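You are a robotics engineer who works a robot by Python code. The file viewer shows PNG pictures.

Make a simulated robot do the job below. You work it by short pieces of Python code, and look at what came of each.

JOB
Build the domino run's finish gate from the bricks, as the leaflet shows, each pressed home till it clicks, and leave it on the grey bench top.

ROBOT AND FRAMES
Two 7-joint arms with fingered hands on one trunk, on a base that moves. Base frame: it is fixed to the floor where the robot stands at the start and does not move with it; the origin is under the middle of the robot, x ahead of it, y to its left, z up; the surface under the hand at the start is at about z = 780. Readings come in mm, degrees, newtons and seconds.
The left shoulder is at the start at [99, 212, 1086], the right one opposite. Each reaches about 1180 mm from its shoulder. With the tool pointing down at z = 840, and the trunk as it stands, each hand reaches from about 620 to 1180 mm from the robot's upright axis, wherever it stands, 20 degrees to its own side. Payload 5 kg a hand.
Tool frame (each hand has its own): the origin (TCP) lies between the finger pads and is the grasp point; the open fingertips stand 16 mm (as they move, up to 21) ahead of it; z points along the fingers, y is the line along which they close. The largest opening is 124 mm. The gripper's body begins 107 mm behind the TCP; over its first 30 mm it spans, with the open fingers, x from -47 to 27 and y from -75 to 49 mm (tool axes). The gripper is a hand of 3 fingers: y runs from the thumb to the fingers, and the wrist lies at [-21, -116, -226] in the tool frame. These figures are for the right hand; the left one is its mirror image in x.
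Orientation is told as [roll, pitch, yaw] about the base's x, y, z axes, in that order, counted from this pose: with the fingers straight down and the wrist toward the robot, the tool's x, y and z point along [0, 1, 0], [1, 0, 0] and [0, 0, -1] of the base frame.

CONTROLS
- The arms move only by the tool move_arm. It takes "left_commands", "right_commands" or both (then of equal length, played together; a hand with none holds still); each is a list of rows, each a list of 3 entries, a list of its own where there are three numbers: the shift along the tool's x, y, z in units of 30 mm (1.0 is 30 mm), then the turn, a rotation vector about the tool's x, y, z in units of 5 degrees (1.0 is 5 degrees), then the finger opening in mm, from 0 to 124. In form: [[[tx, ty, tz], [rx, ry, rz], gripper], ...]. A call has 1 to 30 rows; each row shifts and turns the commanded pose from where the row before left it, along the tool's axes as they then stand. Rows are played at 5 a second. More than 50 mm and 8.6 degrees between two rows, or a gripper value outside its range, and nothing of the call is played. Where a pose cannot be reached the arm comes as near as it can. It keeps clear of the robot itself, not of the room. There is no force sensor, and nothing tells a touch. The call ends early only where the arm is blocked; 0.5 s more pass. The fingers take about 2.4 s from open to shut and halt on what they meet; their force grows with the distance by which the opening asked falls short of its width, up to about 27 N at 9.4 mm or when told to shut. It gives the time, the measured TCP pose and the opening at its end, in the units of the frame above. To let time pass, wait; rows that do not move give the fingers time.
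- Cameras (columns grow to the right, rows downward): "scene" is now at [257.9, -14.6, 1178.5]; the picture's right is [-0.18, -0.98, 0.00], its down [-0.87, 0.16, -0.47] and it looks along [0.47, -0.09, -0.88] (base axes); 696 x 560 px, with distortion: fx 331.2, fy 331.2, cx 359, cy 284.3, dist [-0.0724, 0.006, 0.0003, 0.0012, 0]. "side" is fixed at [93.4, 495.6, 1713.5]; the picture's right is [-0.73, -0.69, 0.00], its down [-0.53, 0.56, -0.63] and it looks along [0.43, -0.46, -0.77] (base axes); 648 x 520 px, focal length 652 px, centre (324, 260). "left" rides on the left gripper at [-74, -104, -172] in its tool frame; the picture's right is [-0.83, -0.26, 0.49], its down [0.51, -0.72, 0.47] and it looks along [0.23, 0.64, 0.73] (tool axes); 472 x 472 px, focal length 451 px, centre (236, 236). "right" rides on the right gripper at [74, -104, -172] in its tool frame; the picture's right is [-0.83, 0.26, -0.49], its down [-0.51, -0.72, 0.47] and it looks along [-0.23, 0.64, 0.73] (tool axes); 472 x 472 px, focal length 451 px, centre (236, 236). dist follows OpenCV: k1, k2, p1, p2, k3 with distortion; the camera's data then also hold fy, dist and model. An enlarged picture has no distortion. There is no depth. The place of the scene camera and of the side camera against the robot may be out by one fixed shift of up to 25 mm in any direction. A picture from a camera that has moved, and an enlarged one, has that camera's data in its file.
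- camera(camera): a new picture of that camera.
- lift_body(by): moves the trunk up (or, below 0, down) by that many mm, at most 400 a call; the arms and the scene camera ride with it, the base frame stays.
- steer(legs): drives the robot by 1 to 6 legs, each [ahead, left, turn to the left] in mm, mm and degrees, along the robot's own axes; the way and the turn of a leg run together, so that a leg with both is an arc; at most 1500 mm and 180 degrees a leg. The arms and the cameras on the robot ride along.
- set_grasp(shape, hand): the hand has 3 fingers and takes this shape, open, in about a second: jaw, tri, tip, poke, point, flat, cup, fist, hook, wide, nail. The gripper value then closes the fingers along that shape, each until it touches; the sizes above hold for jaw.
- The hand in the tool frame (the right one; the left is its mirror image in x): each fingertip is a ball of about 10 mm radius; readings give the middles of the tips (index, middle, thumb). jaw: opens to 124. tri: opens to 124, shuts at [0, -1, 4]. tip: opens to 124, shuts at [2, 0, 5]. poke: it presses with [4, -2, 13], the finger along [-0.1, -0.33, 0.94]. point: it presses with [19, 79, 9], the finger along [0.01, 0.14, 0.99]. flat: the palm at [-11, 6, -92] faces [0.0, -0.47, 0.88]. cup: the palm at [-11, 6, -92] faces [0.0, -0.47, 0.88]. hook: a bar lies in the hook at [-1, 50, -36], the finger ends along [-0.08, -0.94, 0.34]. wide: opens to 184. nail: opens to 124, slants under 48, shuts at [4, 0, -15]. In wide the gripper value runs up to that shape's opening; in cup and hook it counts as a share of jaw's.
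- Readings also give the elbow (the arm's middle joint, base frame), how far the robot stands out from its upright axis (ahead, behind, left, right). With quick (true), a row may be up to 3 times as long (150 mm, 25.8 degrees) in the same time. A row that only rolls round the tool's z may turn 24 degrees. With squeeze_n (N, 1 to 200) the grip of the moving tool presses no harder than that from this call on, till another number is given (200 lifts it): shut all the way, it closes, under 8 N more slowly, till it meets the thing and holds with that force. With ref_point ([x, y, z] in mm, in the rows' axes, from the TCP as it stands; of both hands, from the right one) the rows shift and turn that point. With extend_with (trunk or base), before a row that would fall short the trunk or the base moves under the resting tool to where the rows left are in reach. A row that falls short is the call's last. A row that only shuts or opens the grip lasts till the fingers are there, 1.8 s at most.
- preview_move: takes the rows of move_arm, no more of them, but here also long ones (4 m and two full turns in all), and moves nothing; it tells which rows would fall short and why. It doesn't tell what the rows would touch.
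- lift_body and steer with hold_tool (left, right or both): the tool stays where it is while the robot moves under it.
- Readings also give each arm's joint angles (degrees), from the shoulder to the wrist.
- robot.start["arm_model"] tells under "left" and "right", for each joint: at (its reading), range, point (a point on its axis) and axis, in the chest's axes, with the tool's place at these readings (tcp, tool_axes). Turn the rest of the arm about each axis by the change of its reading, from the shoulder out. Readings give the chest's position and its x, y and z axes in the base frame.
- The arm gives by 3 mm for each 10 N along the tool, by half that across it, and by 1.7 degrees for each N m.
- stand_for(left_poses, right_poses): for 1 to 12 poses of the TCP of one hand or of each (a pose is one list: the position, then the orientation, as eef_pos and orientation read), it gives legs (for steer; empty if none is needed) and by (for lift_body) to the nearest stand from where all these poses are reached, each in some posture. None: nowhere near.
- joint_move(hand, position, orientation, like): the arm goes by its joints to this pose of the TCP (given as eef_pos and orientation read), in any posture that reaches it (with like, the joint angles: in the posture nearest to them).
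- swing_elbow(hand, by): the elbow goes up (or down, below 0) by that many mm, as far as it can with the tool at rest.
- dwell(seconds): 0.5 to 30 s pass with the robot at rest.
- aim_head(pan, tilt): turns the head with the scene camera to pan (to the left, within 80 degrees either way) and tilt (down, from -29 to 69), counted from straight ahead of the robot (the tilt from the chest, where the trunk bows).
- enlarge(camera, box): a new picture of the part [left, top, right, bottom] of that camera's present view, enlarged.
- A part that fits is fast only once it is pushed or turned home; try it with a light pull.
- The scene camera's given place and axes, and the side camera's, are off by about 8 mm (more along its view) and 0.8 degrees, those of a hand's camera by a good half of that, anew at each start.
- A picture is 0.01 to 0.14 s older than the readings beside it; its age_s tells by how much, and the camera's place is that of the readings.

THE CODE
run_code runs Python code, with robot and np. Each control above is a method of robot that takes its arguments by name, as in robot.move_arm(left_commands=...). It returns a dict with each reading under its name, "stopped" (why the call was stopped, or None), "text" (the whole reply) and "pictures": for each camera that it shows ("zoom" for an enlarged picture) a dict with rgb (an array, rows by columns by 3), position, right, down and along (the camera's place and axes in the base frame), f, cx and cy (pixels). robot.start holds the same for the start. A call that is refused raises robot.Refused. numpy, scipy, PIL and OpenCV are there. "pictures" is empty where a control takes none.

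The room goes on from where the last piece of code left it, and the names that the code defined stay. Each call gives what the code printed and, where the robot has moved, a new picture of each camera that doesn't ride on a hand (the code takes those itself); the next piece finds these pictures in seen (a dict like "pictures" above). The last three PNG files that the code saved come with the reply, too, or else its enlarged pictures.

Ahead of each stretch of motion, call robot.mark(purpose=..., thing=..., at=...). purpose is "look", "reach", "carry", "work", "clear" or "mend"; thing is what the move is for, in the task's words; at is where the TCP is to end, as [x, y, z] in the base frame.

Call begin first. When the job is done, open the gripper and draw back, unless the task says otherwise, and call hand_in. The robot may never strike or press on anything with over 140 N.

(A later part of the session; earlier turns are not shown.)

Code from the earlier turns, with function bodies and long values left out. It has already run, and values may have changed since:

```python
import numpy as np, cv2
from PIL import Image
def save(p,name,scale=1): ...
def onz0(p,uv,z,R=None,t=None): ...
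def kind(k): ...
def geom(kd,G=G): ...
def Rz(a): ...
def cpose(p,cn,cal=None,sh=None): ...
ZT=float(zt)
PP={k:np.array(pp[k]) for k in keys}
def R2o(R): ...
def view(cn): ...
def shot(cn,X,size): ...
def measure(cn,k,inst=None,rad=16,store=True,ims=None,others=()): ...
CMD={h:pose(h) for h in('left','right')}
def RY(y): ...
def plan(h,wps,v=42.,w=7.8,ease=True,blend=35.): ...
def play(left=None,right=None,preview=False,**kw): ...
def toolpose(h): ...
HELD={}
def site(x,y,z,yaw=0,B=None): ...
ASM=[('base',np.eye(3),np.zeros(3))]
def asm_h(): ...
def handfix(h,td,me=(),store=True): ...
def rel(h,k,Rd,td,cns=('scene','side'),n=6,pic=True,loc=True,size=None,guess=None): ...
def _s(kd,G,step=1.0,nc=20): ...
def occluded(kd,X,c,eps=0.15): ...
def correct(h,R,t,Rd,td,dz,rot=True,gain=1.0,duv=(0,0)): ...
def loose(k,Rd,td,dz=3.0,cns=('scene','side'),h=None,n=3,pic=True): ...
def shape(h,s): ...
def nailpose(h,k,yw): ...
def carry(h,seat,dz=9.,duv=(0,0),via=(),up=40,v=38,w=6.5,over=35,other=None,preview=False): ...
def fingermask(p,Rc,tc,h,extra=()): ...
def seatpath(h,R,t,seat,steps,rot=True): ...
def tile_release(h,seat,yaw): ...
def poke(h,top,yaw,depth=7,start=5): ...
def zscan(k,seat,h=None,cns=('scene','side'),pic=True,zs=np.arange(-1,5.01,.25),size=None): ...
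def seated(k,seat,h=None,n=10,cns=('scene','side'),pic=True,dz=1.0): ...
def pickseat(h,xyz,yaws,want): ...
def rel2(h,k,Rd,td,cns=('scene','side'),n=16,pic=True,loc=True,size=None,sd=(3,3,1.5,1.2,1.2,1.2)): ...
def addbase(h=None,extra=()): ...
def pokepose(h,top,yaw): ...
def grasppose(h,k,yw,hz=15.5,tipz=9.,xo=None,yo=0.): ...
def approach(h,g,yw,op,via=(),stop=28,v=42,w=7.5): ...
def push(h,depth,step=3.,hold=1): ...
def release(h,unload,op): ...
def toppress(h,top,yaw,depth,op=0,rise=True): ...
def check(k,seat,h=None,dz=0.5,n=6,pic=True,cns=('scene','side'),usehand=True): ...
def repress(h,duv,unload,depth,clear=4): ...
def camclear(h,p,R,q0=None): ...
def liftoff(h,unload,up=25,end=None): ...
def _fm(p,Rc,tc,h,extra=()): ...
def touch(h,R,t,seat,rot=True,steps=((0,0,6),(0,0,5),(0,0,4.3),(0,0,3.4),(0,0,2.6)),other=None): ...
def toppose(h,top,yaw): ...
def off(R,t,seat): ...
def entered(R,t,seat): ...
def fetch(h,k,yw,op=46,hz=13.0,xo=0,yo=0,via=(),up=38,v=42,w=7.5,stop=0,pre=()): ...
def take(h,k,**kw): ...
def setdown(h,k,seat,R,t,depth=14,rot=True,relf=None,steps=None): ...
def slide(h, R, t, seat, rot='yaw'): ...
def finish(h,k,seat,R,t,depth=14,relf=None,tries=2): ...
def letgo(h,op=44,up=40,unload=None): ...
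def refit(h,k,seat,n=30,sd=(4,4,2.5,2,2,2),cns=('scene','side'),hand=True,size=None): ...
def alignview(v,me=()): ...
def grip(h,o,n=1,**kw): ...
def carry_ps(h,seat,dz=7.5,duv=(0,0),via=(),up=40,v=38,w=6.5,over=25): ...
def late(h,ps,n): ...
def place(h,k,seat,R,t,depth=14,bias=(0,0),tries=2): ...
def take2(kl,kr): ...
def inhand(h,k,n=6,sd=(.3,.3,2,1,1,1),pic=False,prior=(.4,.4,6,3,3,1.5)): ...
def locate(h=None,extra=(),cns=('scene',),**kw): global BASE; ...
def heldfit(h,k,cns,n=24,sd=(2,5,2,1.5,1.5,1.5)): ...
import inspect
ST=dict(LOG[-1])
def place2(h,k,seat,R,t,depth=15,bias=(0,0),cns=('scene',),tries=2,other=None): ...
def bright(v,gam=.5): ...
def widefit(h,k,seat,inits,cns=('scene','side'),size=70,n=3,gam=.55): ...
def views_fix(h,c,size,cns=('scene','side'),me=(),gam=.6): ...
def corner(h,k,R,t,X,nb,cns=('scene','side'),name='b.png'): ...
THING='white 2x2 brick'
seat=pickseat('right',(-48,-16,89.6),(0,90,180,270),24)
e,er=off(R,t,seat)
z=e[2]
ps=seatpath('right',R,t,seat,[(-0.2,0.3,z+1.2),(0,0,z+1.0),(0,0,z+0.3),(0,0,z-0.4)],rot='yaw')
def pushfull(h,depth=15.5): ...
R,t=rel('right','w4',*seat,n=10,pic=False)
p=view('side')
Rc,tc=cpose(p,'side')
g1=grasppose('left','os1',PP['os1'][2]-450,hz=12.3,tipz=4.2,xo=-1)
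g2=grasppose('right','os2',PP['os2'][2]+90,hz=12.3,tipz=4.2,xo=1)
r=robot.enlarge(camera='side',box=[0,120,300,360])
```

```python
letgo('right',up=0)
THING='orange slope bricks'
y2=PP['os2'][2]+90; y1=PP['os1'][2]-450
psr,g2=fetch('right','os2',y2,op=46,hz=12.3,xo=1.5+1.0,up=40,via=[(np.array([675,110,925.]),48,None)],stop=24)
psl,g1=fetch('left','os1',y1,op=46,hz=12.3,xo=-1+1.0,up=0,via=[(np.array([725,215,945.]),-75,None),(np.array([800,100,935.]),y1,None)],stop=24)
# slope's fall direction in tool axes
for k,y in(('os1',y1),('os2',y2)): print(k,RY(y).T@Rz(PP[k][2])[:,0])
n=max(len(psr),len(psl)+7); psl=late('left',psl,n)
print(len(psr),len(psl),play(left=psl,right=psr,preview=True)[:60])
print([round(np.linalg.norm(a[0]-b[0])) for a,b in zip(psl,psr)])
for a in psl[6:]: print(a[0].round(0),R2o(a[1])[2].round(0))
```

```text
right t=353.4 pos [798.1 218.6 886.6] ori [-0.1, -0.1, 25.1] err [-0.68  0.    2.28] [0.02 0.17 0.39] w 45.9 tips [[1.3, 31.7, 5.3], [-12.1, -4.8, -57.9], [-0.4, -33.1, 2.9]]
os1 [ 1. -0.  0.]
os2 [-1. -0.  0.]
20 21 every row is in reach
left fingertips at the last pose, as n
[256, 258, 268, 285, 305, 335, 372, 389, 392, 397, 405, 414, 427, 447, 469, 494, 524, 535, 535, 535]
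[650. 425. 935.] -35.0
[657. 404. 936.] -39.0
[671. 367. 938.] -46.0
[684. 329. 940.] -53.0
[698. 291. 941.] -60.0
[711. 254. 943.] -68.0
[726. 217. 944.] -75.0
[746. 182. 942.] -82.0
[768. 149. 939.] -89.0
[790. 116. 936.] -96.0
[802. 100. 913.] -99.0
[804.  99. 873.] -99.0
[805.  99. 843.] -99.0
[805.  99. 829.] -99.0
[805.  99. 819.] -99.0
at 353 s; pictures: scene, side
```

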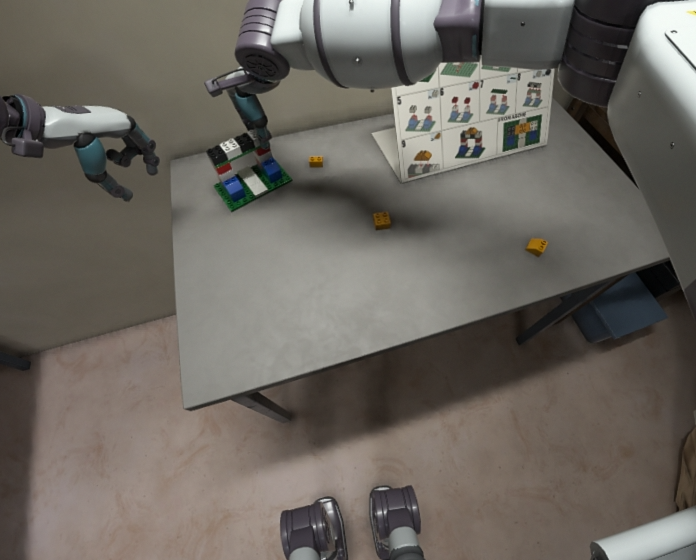

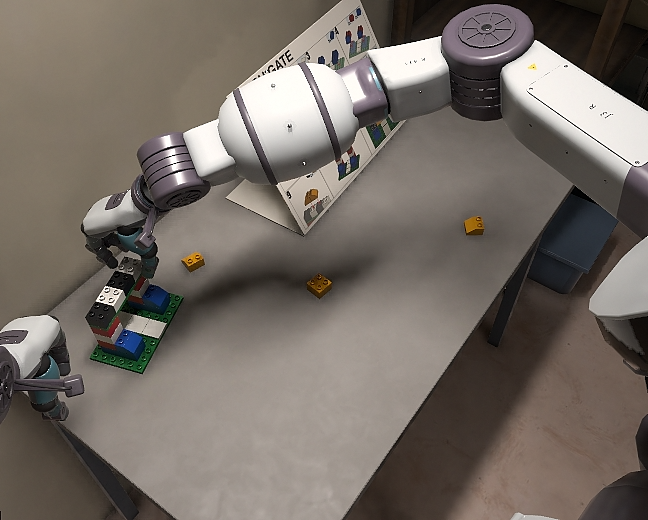

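```python
psr,g2=fetch('right','os2',y2,op=46,hz=12.3,xo=-0.2,up=40,via=[(np.array([675,110,925.]),48,None)],stop=24)
robot.mark(purpose='reach',thing=THING,at=g1.round(1).tolist())
play(left=psl,right=psr)
ims=[]
x1=measure('left','os1',store=False,ims=ims); x2=measure('right','os2',store=False,ims=ims)
Image.fromarray(np.hstack([i[:300] for i in ims])).save('a.png')
p=shot('scene',np.array([800,160,850.]),260); save(p,'b.png',1.5)
```

```text
left t=358.1 pos [806.8  96.7 820.5] ori [0.0, -0.1, -99.0] err [ 1.72 -2.56  1.49] [-0.1   0.02  0.27] w 47.6 tips [[-0.7, 32.0, 5.0], [12.6, -5.3, -55.7], [-0.5, -33.7, 2.7]]
right t=358.1 pos [ 476.8 -324.3  820.3] ori [-0.2, 0.0, 133.7] err [2.06 0.07 1.29] [ 0.14 -0.14 -0.03] w 47.2 tips [[1.3, 33.2, 6.0], [-12.2, -4.2, -57.7], [-0.4, -33.1, 2.9]]
left os1 score 7.3 d [0.36 0.6  0.13] dz 0.9 e 0.43 fr 0.86
right os2 score 3.9 d [ 0.14  0.46 -0.23] dz -1.3 e 0.61 fr 0.78
at 358 s; pictures: scene, side, a.png, b.png
```

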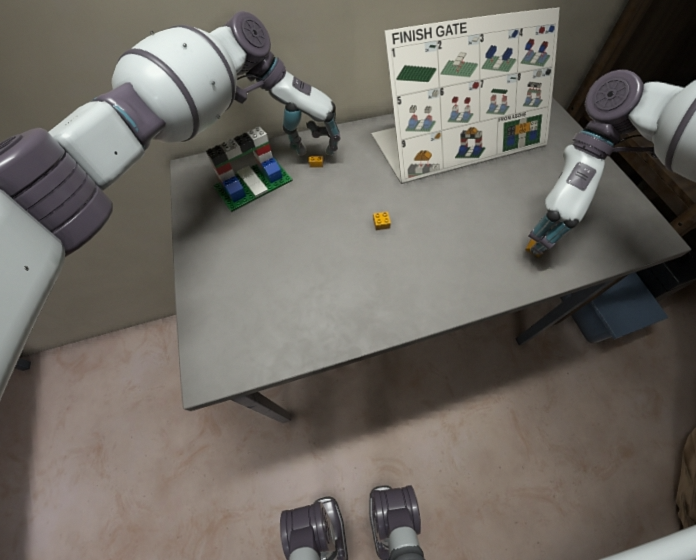

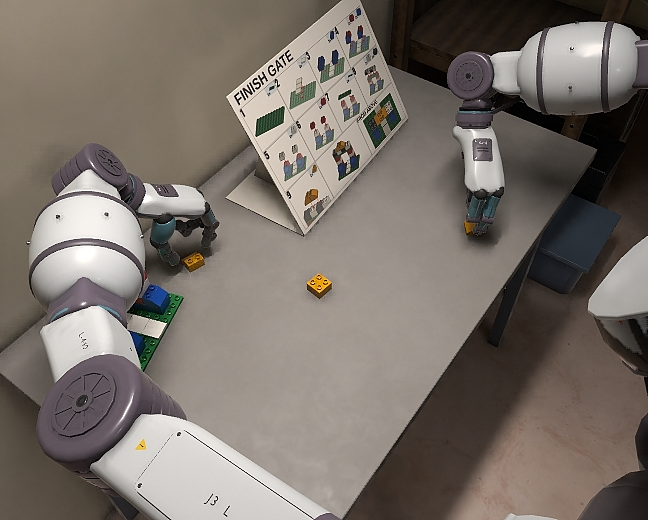

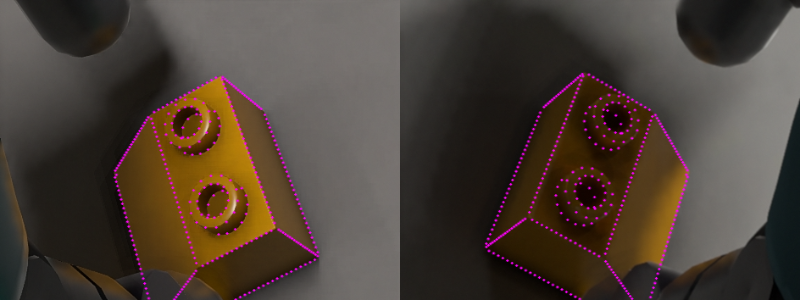

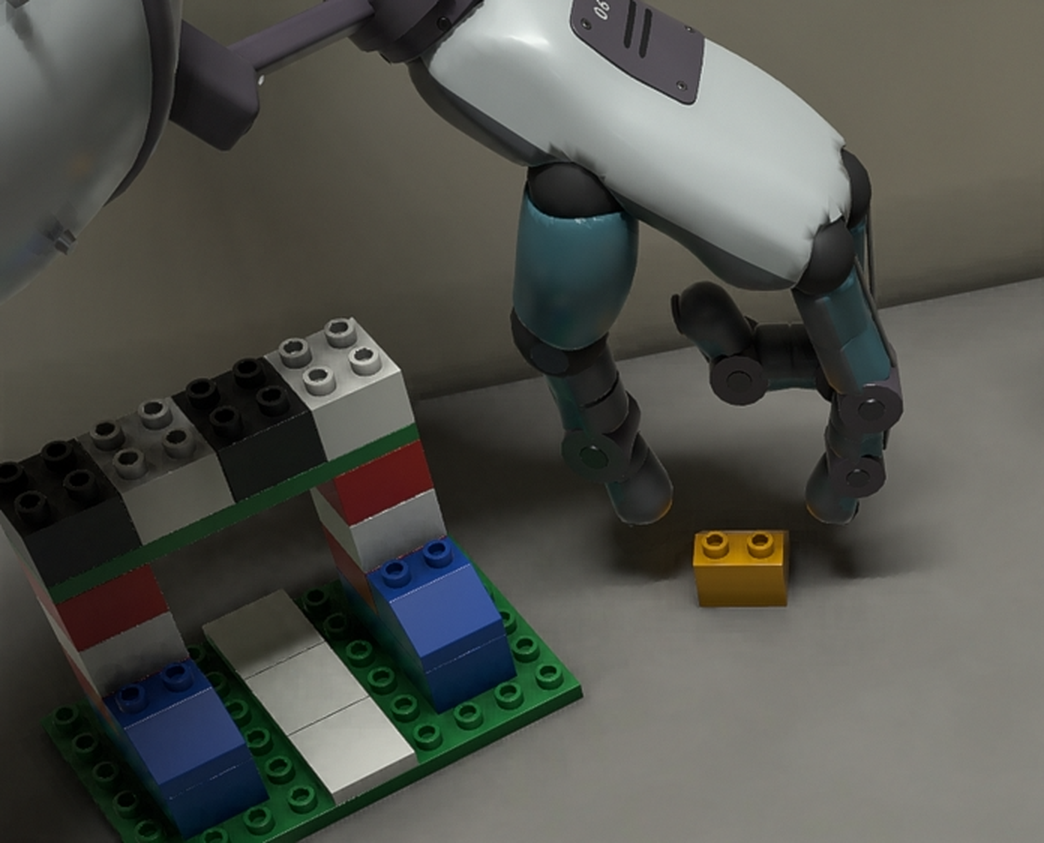

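```python
pss={}
for h,k,x,want,yy in(('left','os1',x1,(0.3,-0.5),y1),('right','os2',x2,(0.3,-0.7),y2)):
    tp,tR=toolpose(h); q=tR.T@(x[:3]-tp); print(h,q)
    d=tR@np.array([q[0]-want[0],q[1]-want[1],0]); gg=CMD[h][0]+d-[0,0,24+1.0]; print(gg)
    pss[h]=[(gg+[0,0,dd]-d*f,RY(yy),46) for dd,f in((15,.3),(6,0),(1.5,0),(0,0))]
    HELD[h]=(tR.T@Rz(x[3]),np.array([*want,16.7]))
play(**pss)
play(left=[(*CMD['left'],0)],right=[(*CMD['right'],0)],squeeze_n=10)
if max(ST['left_width'],ST['right_width'])>31: play(left=[(*CMD['left'],0)]*2,right=[(*CMD['right'],0)]*2)
inhand('left','os1',n=8,sd=(1,1,2,1,1,1),pic=False); inhand('right','os2',n=8,sd=(1,1,2,1,1,1),pic=True)
```

```text
left [-1.27 -0.76 40.93]
[803.57  99.76 794.02]
right [ 3.09  0.72 40.13]
[ 471.75 -325.27  794.01]
left t=359.4 pos [803.5  98.7 796.2] ori [0.0, -0.2, -99.0] err [-0.07 -1.06  2.18] [-0.2   0.03  0.27] w 46.9 tips [[-0.7, 32.0, 5.0], [13.1, -5.7, -56.9], [-0.5, -33.7, 2.7]]
right t=359.4 pos [ 471.6 -325.7  796.3] ori [-0.2, 0.0, 133.6] err [-0.15 -0.43  2.29] [ 0.14 -0.14 -0.13] w 47.2 tips [[0.5, 31.4, 4.7], [-12.2, -4.2, -57.7], [-0.4, -33.1, 2.9]]
left t=361.4 pos [802.2  97.5 796.1] ori [-0.1, -0.4, -99.2] err [-1.37 -2.26  2.08] [-0.38  0.16  0.07] w 27.0 tips [[-2.0, 21.3, 4.6], [13.6, -5.1, -67.8], [0.6, -25.4, 3.0]]
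right t=361.4 pos [ 471.1 -326.1  796.7] ori [-0.2, -0.1, 133.6] err [-0.65 -0.83  2.69] [ 0.21 -0.08 -0.13] w 27.2 tips [[2.5, 23.1, 5.5], [-11.4, -3.8, -65.1], [-0.6, -23.5, 3.8]]
held os1 [805.76  97.48 778.83] [  0.03   0.19 -11.18] in tool [ 0.56 -1.31 15.57] [0.85]
held os2 [ 475.79 -324.95  779.17] [-0.28  0.78 44.69] in tool [-1.8   0.25 16.98] [0.82]
at 361 s; pictures: scene, side, a.png
```

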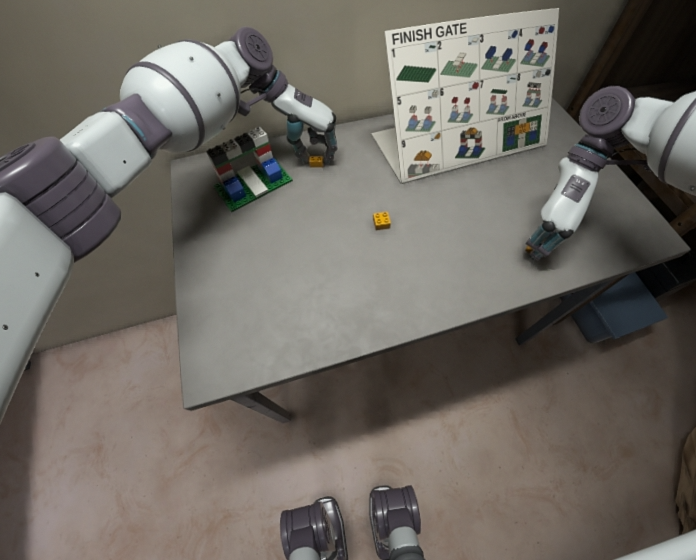

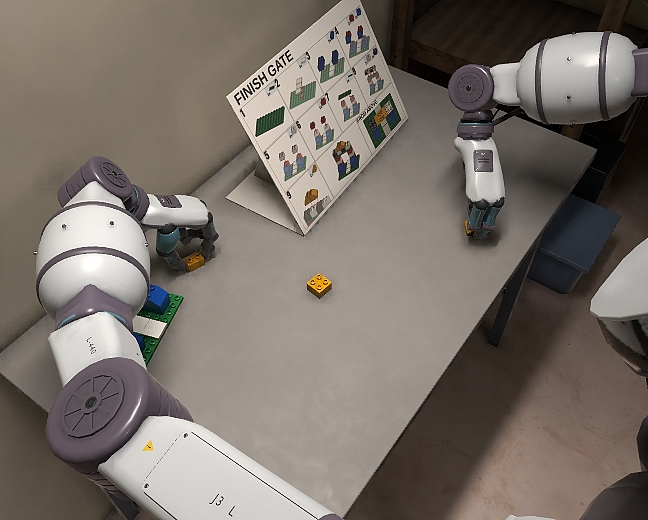

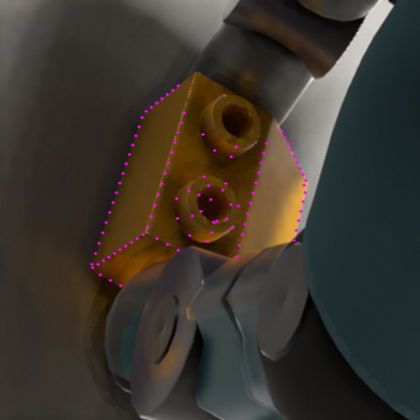

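```python
THING='orange slope brick'
seat=(Rz(0),np.array([16,-16,108.8]))
psl=carry_ps('left',seat,dz=8.5,up=35,via=[(np.array([802,102,890.]),-72,None),(np.array([796,148,942.]),-38,None)],w=7.5)
print(len(psl),play(left=psl,preview=True)[:60])
RB_,tB=site(0,0,0)
for a in psl: print((RB_.T@(a[0]-tB)).round(0),R2o(a[1]).round(0))
```

```text
24 every row is in reach
left fingertips at the last pose, as n
[-157.   32.   36.] [  0.   0. -99.]
[-156.   32.   61.] [  0.   0. -95.]
[-156.   32.   77.] [  0.   0. -87.]
[-155.   32.   94.] [  0.   0. -80.]
[-153.   32.  110.] [  0.   0. -72.]
[-145.   29.  122.] [  0.   0. -65.]
[-135.   26.  134.] [  0.   0. -57.]
[-126.   23.  145.] [  0.   0. -50.]
[-116.   19.  156.] [  0.   0. -43.]
[-105.   16.  163.] [  0.   0. -35.]
[-90.  12. 164.] [  0.   0. -28.]
[-76.   8. 165.] [  0.  -0. -20.]
[-62.   4. 166.] [  0.  -0. -13.]
[-48.   0. 167.] [ 0. -0. -5.]
[-33.  -4. 167.] [ 0. -0.  2.]
[-19.  -7. 168.] [ 0. -0.  9.]
[ -5. -11. 169.] [ 0. -0. 17.]
[  9. -15. 169.] [ 0. -0. 24.]
[ 16. -17. 160.] [ 0. -0. 28.]
[ 17. -17. 147.] [ 0. -0. 28.]
[ 17. -17. 141.] [ 0. -0. 28.]
[ 17. -17. 136.] [ 0. -0. 28.]
[ 17. -17. 134.] [ 0. -0. 28.]
[ 17. -17. 133.] [ 0. -0. 28.]
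at 361 s; pictures: scene, side
```

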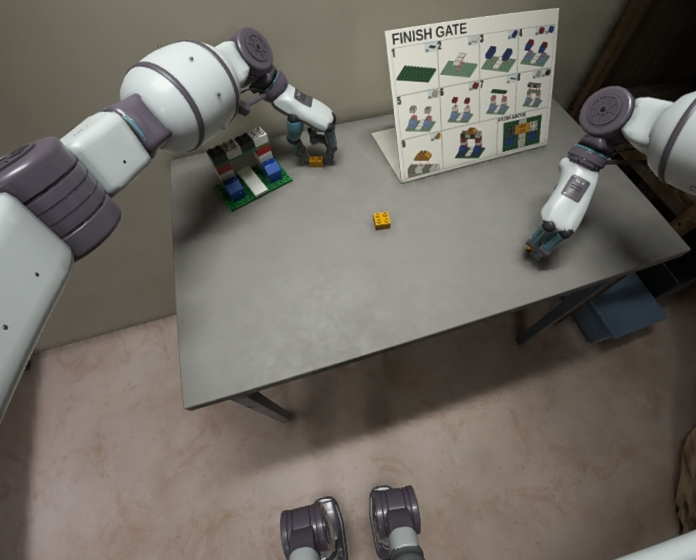

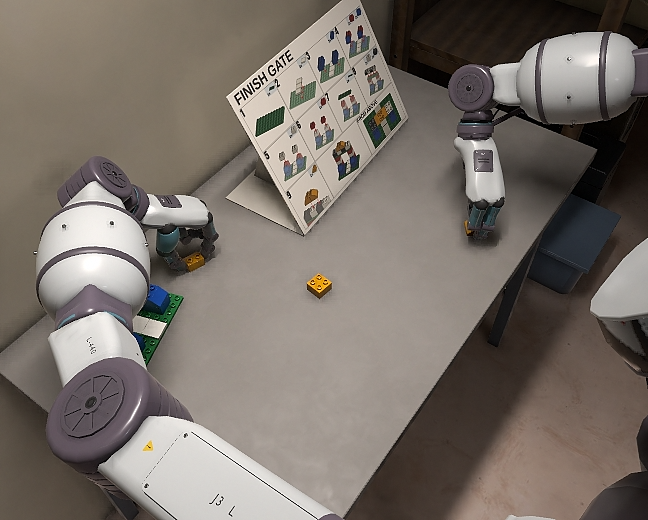

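```python
robot.mark(purpose='carry',thing=THING,at=(psl[-1][0]-[0,0,8.5]).round(1).tolist())
play(left=psl)
R,t=rel('left','os1',*seat,n=16,cns=('scene',))
```

```text
left t=366.6 pos [772.7 274.9 912.6] ori [0.6, -0.2, 27.7] err [ 1.33 -2.08  1.21] [ 0.26  0.09 -0.23] w 27.0 tips [[-2.0, 21.3, 4.6], [12.1, -2.5, -70.8], [-0.3, -24.7, 2.3]]
base [763.97 253.94 116.13] moved [ 0.69 -0.65  0.14] fr [0.78]
handcam fr [0.74] tool [772.77 273.33 911.82] [ 0.6  -0.06 27.69] vs cmd [ 1.4  -3.65  0.44] [ 0.2   0.22 -0.23] corr [ 0.76 -0.21  0.32]
OFF (u,v,z) [-1.34 -0.    7.56] rot [ 0.21 -0.35  1.38] in tool [ 0.96 -0.44 16.96] fr [0.85, 0.87] sd [0.08 0.08 0.12]
at 367 s; pictures: scene, side, a.png
```

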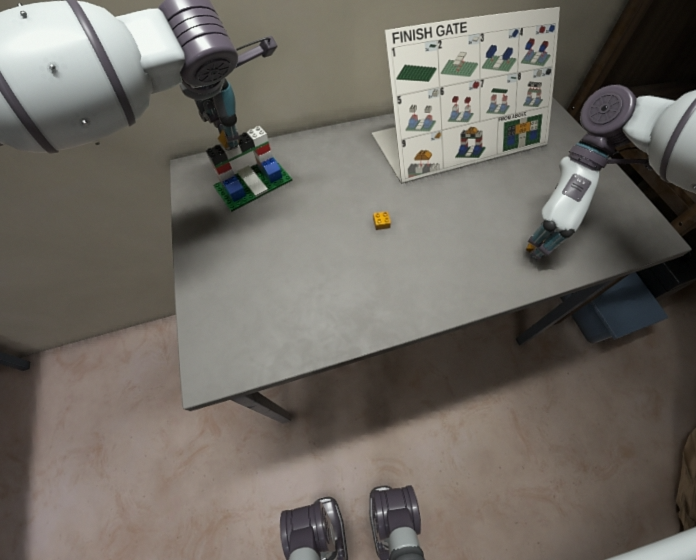

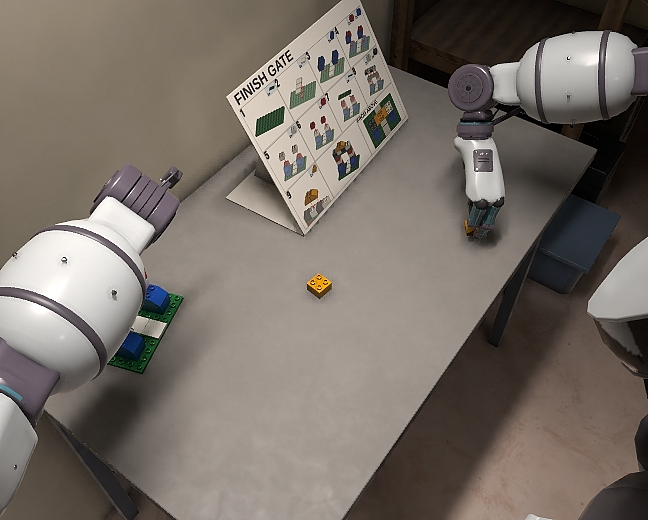

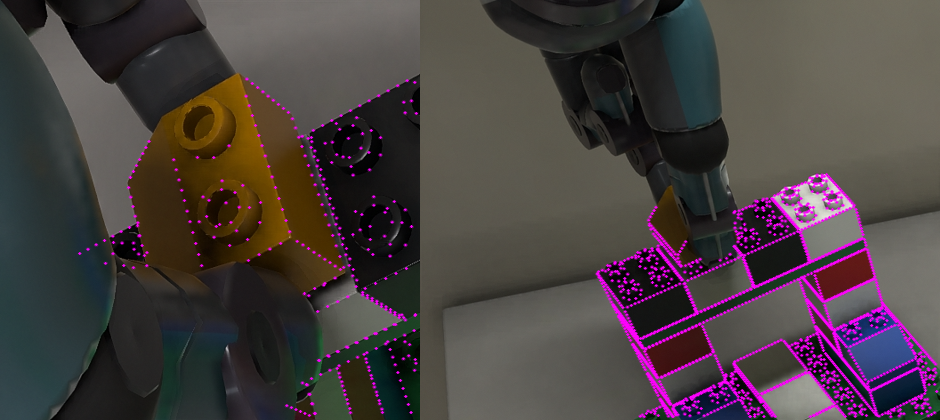

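```python
touch('left',R,t,seat,steps=[(0,0,6.8),(0,0,5.4),(0,0,4.4),(0,0,3.4),(0,0,2.6)])
R,t=rel('left','os1',*seat,n=10,cns=('scene',))
if entered(R,t,seat):
    pushfull('left'); R,t=rel('left','os1',*seat,n=10,cns=('scene',))
```

```text
left t=367.6 pos [771.9 275.7 908.1] ori [0.0, -0.5, 26.4] err [ 1.24 -2.53  1.66] [ 0.09 -0.11 -0.15] w 27.1 tips [[-2.0, 21.3, 4.6], [12.1, -2.5, -70.8], [-0.3, -24.7, 2.3]]
base [764.03 254.27 116.11] moved [ 0.07  0.33 -0.02] fr [0.78]
handcam fr [0.79] tool [772.04 275.24 907.31] [ 0.07 -0.4  26.46] vs cmd [ 1.38 -2.99  0.87] [ 0.11  0.01 -0.08] corr [ 0.53 -0.68  0.12]
OFF (u,v,z) [0.18 0.05 3.48] rot [-0.09 -0.38  0.33] in tool [ 0.86 -0.58 16.51] fr [0.81, 0.66] sd [0.09 0.1  0.14]
left t=369.7 pos [770.6 279.5 903.9] ori [-0.3, -0.8, 27.0] err [-0.06  1.27 12.96] [-0.05 -0.51  0.45] w 26.0 tips [[-7.7, 20.9, 4.5], [12.1, -2.5, -70.8], [-3.6, -23.9, 2.8]]
base [764.71 254.09 115.71] moved [ 0.68 -0.18 -0.4 ] fr [0.79]
handcam fr [0.77] tool [771.   278.06 902.8 ] [-0.27 -0.68 26.97] vs cmd [ 0.34 -0.17 11.86] [-0.07 -0.39  0.42] corr [ 0.94 -0.13 -0.09]
OFF (u,v,z) [ 1.74 -1.8  -3.02] rot [-0.19 -0.92 -0.49] in tool [-1.08  1.5  18.53] fr [0.53, 0.57] sd [0.17 0.14 0.2 ]
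at 370 s; pictures: scene, side, a.png
```

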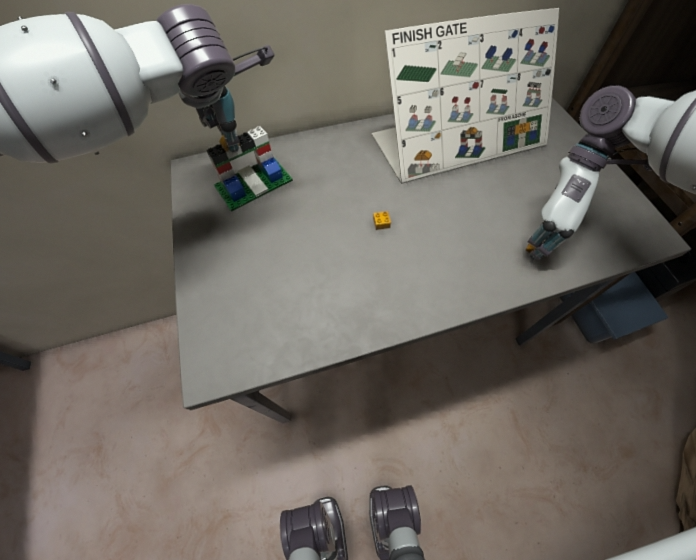

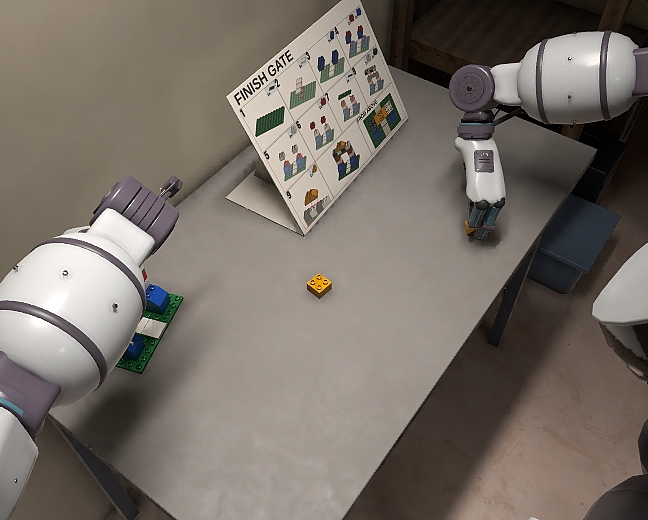

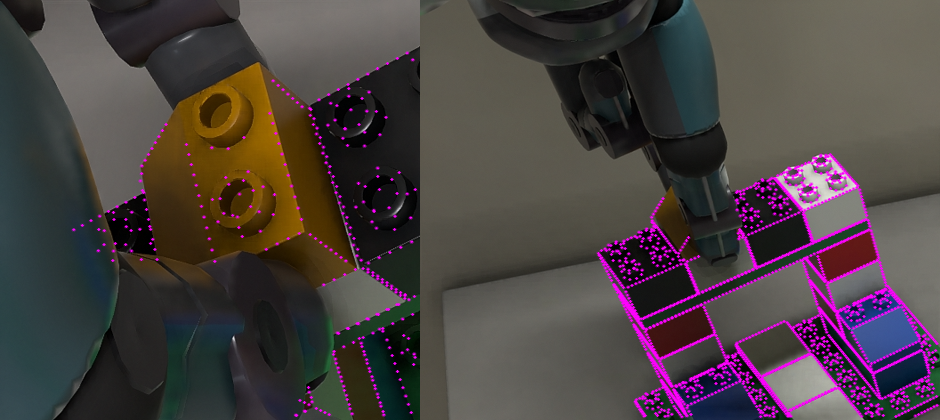

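```python
R,t=widefit('left','os1',seat,[((0,b,0),np.array([0,0,z])) for z in(0,1.2,2.5) for b in(-4,0,3)],n=2,cns=('scene',),gam=.7)
corner('left','os1',R,t,(0,0,110),'k2',cns=('scene',))
```

```text
handcam fr [0.78] tool [771.   278.06 902.79] [-0.27 -0.67 26.97] vs cmd [ 0.34 -0.17 11.86] [-0.07 -0.39  0.42] corr [ 0.94 -0.12 -0.1 ]
OFF [ 0.17 -0.2  -0.19] rot [ 0.16 -0.3  -1.6 ] in tool [-2.63 -0.12 15.68] {'sd': array([0.13, 0.2 , 0.14, 0.1 , 0.1 , 0.15]), 'fr': [0.84, 0.62], 's': array([5.35, 5.07])}
handcam fr [0.79] tool [771.02 278.1  902.64] [-0.26 -0.66 26.98] vs cmd [ 0.36 -0.13 11.7 ] [-0.07 -0.38  0.43] corr [ 0.96 -0.09 -0.25]
at 370 s; pictures: a.png, b.png
```

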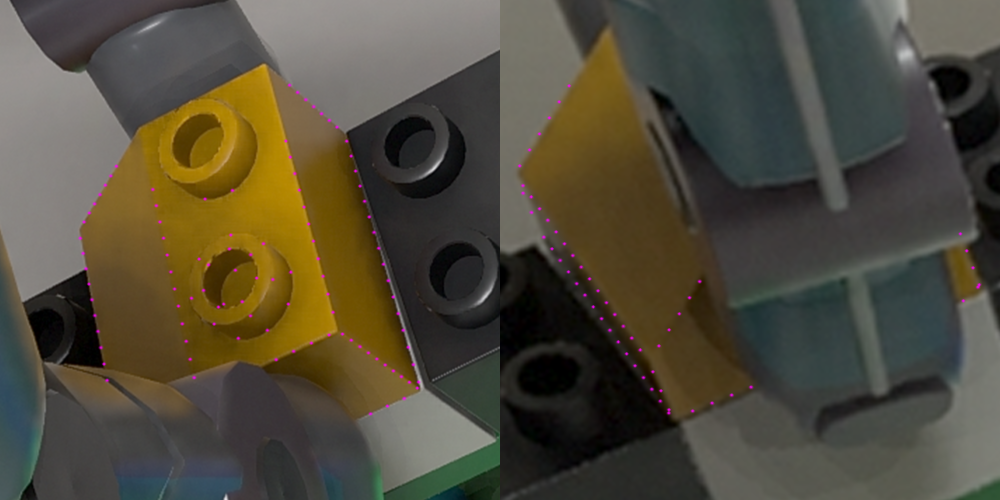

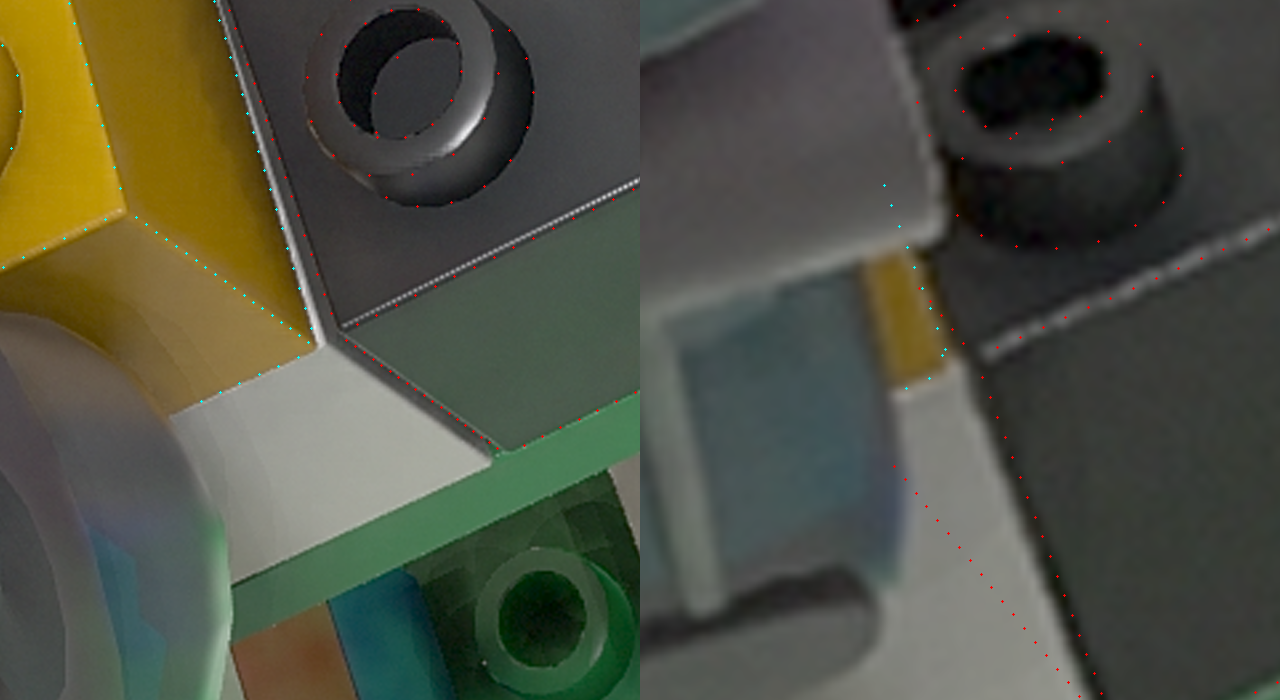

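```python
letgo('left',up=0)
e,er=check('os1',seat,'left',dz=0,cns=('scene',),n=12)
RB_,tB=site(0,0,0)
corner('left','os1',RB_@seat[0],tB+RB_@seat[1],(0,0,110),'k2',cns=('scene',))
```

```text
left t=371.8 pos [770.5 275.7 904.6] ori [0.0, -0.4, 26.4] err [-0.16 -2.53  2.26] [ 0.04 -0.02 -0.15] w 44.9 tips [[-1.0, 32.0, 4.9], [12.7, -3.7, -57.0], [0.0, -33.0, 3.2]]
base [763.06 252.79 108.97] moved [-1.65 -1.3  -6.73] fr [0.84]
handcam fr [0.75] tool [771.69 275.78 903.05] [ 0.02 -0.31 26.36] vs cmd [ 1.03 -2.44  0.71] [ 0.02  0.06 -0.19] corr [ 1.89 -1.02  0.24]
SEAT os1 off [ 0.35 -0.17 -0.23] rot [ 0.1  -0.45 -0.42] fr [0.49, 0.77]
handcam fr [0.74] tool [771.67 275.75 903.07] [ 0.03 -0.32 26.37] vs cmd [ 1.01 -2.47  0.73] [ 0.04  0.07 -0.18] corr [ 1.86 -1.05  0.26]
at 372 s; pictures: scene, side, a.png, b.png
```

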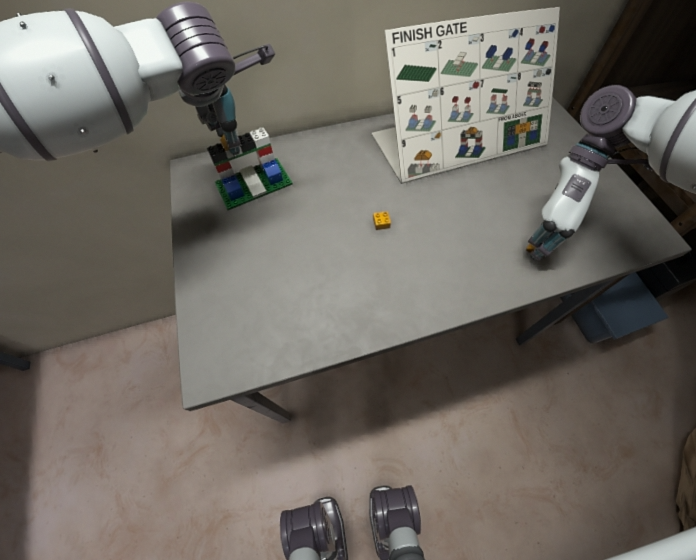

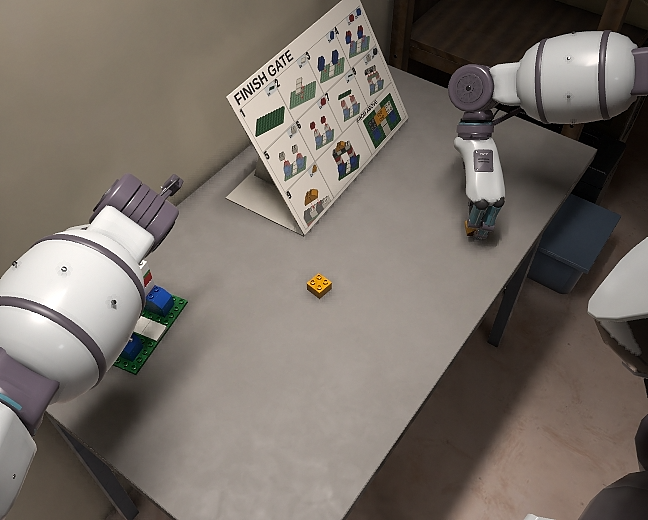

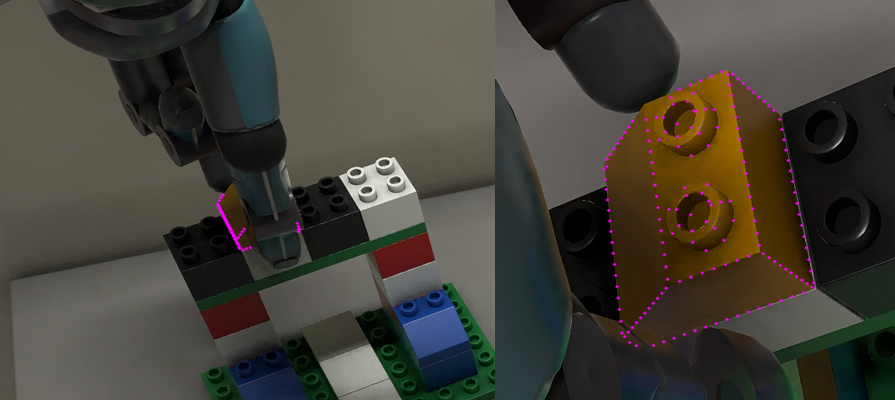

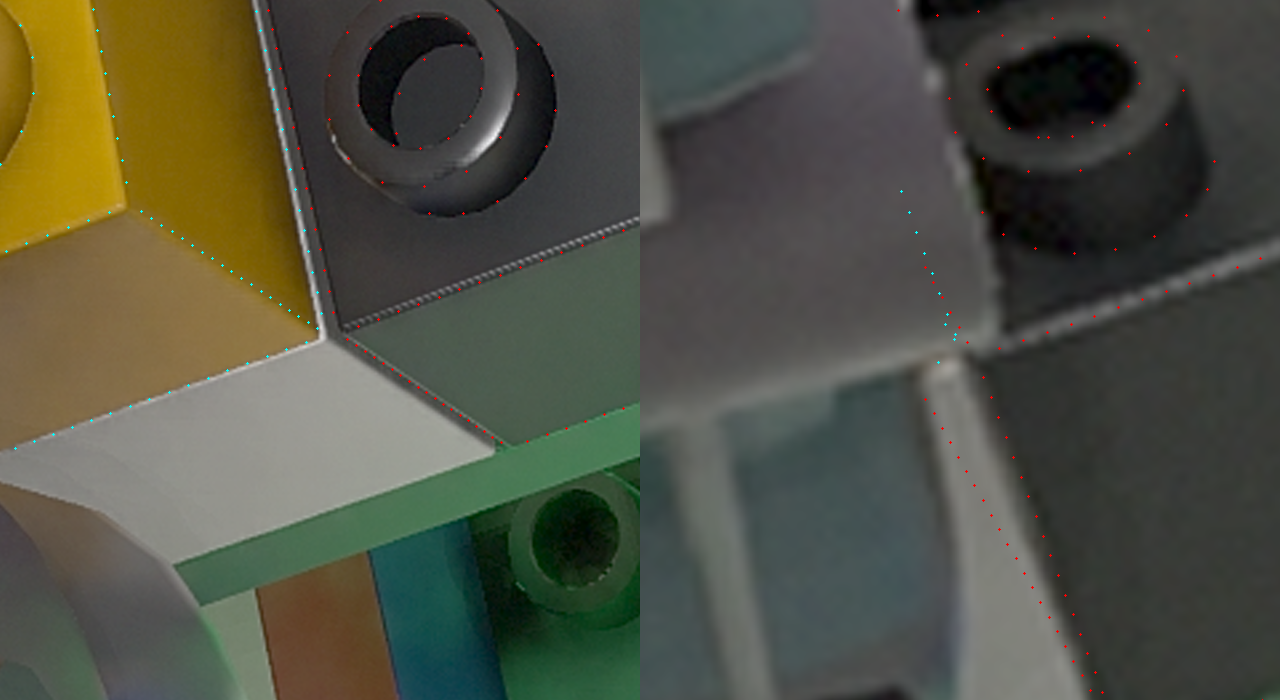

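```python
ASM.append(('os1',*seat))
p0=CMD['left'][0]; W=np.array([640,425,960.])
psl=plan('left',[(p0+[0,0,42],None,None),(W,0,60)],v=38,w=7.5,blend=18)
seat=(Rz(180),np.array([-16,-16,108.8]))
psr=carry_ps('right',seat,dz=8.5,duv=(-7,0),via=[(np.array([680,90,940.]),36,None)],w=7.5)
print(len(psl),len(psr),play(left=psl,right=psr,preview=True)[:60],R2o(psr[-1][1]))
pl=psl+[psl[-1]]*30; print([round(np.linalg.norm(a[0]-b[0])) for a,b in zip(pl,psr)])
play(left=psl,right=psr)
R,t=rel('right','os2',*seat,n=16)
```

```text
8 25 every row is in reach
left fingertips at the last pose, as n [-0.93 -0.26 17.86]
[682, 670, 649, 630, 613, 598, 580, 554, 520, 487, 454, 421, 389, 358, 328, 302, 278, 258, 242, 236, 238, 238, 239, 240, 240]
left t=377.0 pos [640.2 423.3 960.6] ori [-0.2, 0.3, 0.0] err [ 0.2 -1.7  0.6] [-0.2  0.3  0. ] w 59.1 tips [[-0.5, 38.8, 5.8], [12.7, -3.7, -57.0], [0.7, -41.2, 3.0]]
right t=377.0 pos [785.1 236.6 914.2] ori [-0.8, -0.3, 17.9] err [ 0.94 -2.56  1.44] [0.14 0.   0.04] w 27.9 tips [[2.0, 22.1, 5.1], [-12.2, -3.3, -70.9], [0.7, -22.6, 3.2]]
base [762.88 252.84 108.97] moved [-0.19  0.06 -0.01] fr [0.82]
handcam fr [0.66] tool [784.69 236.01 915.17] [-0.89 -0.33 17.94] vs cmd [ 0.53 -3.15  2.41] [ 0.07 -0.05  0.08] corr [ 0.81 -0.15  2.09]
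OFF (u,v,z) [-9.56  0.39 10.53] rot [ 1.74  0.38 -0.34] in tool [-2.27  0.4  17.37] fr [0.7, 0.77, 0.8] sd [0.17 0.05 0.18]
at 377 s; pictures: scene, side, a.png
```

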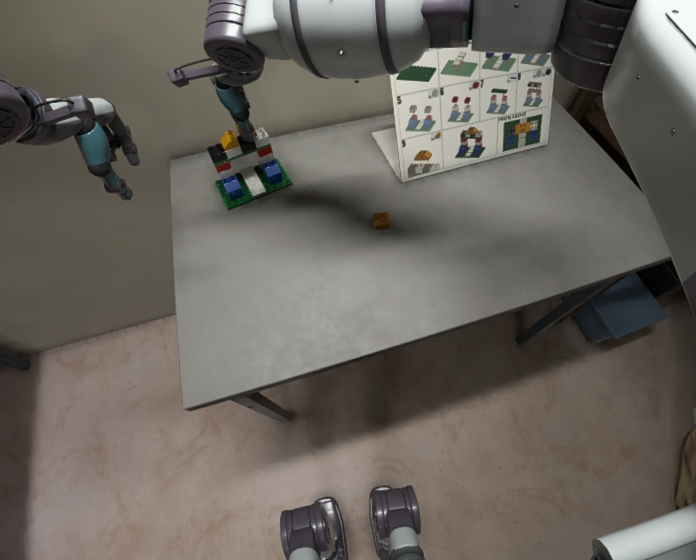

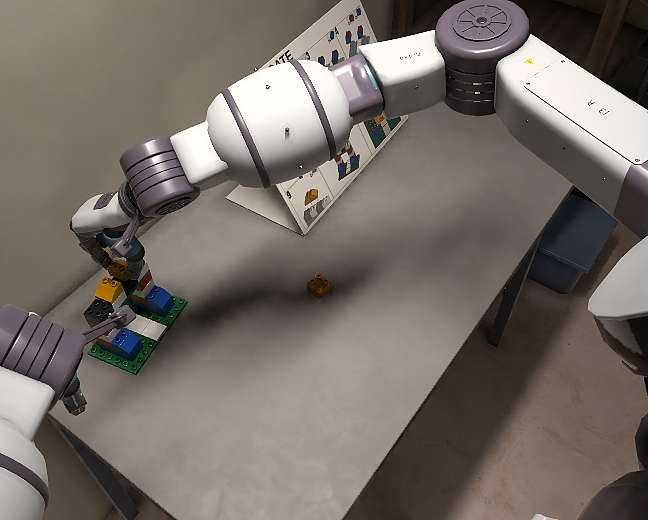

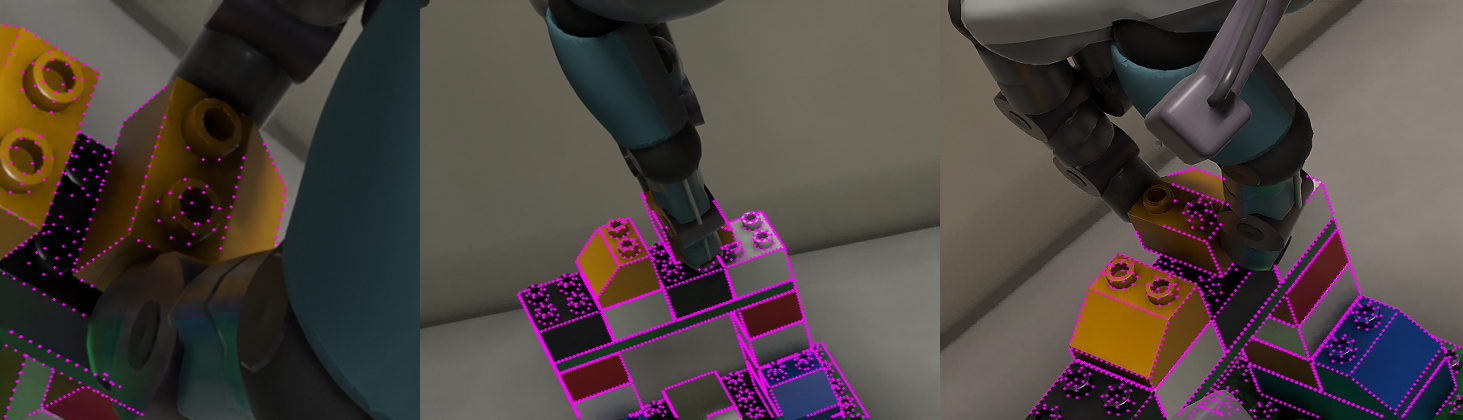

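```python
touch('right',R,t,seat,steps=[(-4.5,0,9),(-1.0,0,7),(0.1,0,6.0),(0.2,0,5.2),(0.2,0,4.3),(0.15,0,3.4),(0.1,0,2.6)])
R,t=rel('right','os2',*seat,n=10)
corner('right','os2',R,t,(0,0,124),'os1'); print(entered(R,t,seat))
```

```text
right t=378.6 pos [781.3 246.3 908.4] ori [-0.6, -2.2, 18.3] err [ 0.38 -1.83  3.57] [-0.01 -0.22  0.1 ] w 28.7 tips [[2.0, 22.1, 5.1], [-12.2, -3.3, -70.9], [0.7, -22.6, 3.2]]
base [762.91 252.88 108.96] moved [ 0.03  0.04 -0.01] fr [0.82]
handcam fr [0.68] tool [781.57 245.26 909.24] [-0.69 -2.21 18.5 ] vs cmd [ 0.65 -2.87  4.4 ] [-0.09 -0.26  0.3 ] corr [-1.7  -0.57  0.8 ]
OFF (u,v,z) [ 0.15 -0.49  4.61] rot [ 0.27 -0.06  0.17] in tool [-2.37  0.67 17.38] fr [0.66, 0.7, 0.85] sd [0.22 0.08 0.23]
handcam fr [0.67] tool [781.73 245.3  908.9 ] [-0.75 -2.24 18.47] vs cmd [ 0.81 -2.84  4.07] [-0.14 -0.3   0.26] corr [-1.54 -0.53  0.46]
False
at 379 s; pictures: scene, side, a.png, b.png
```

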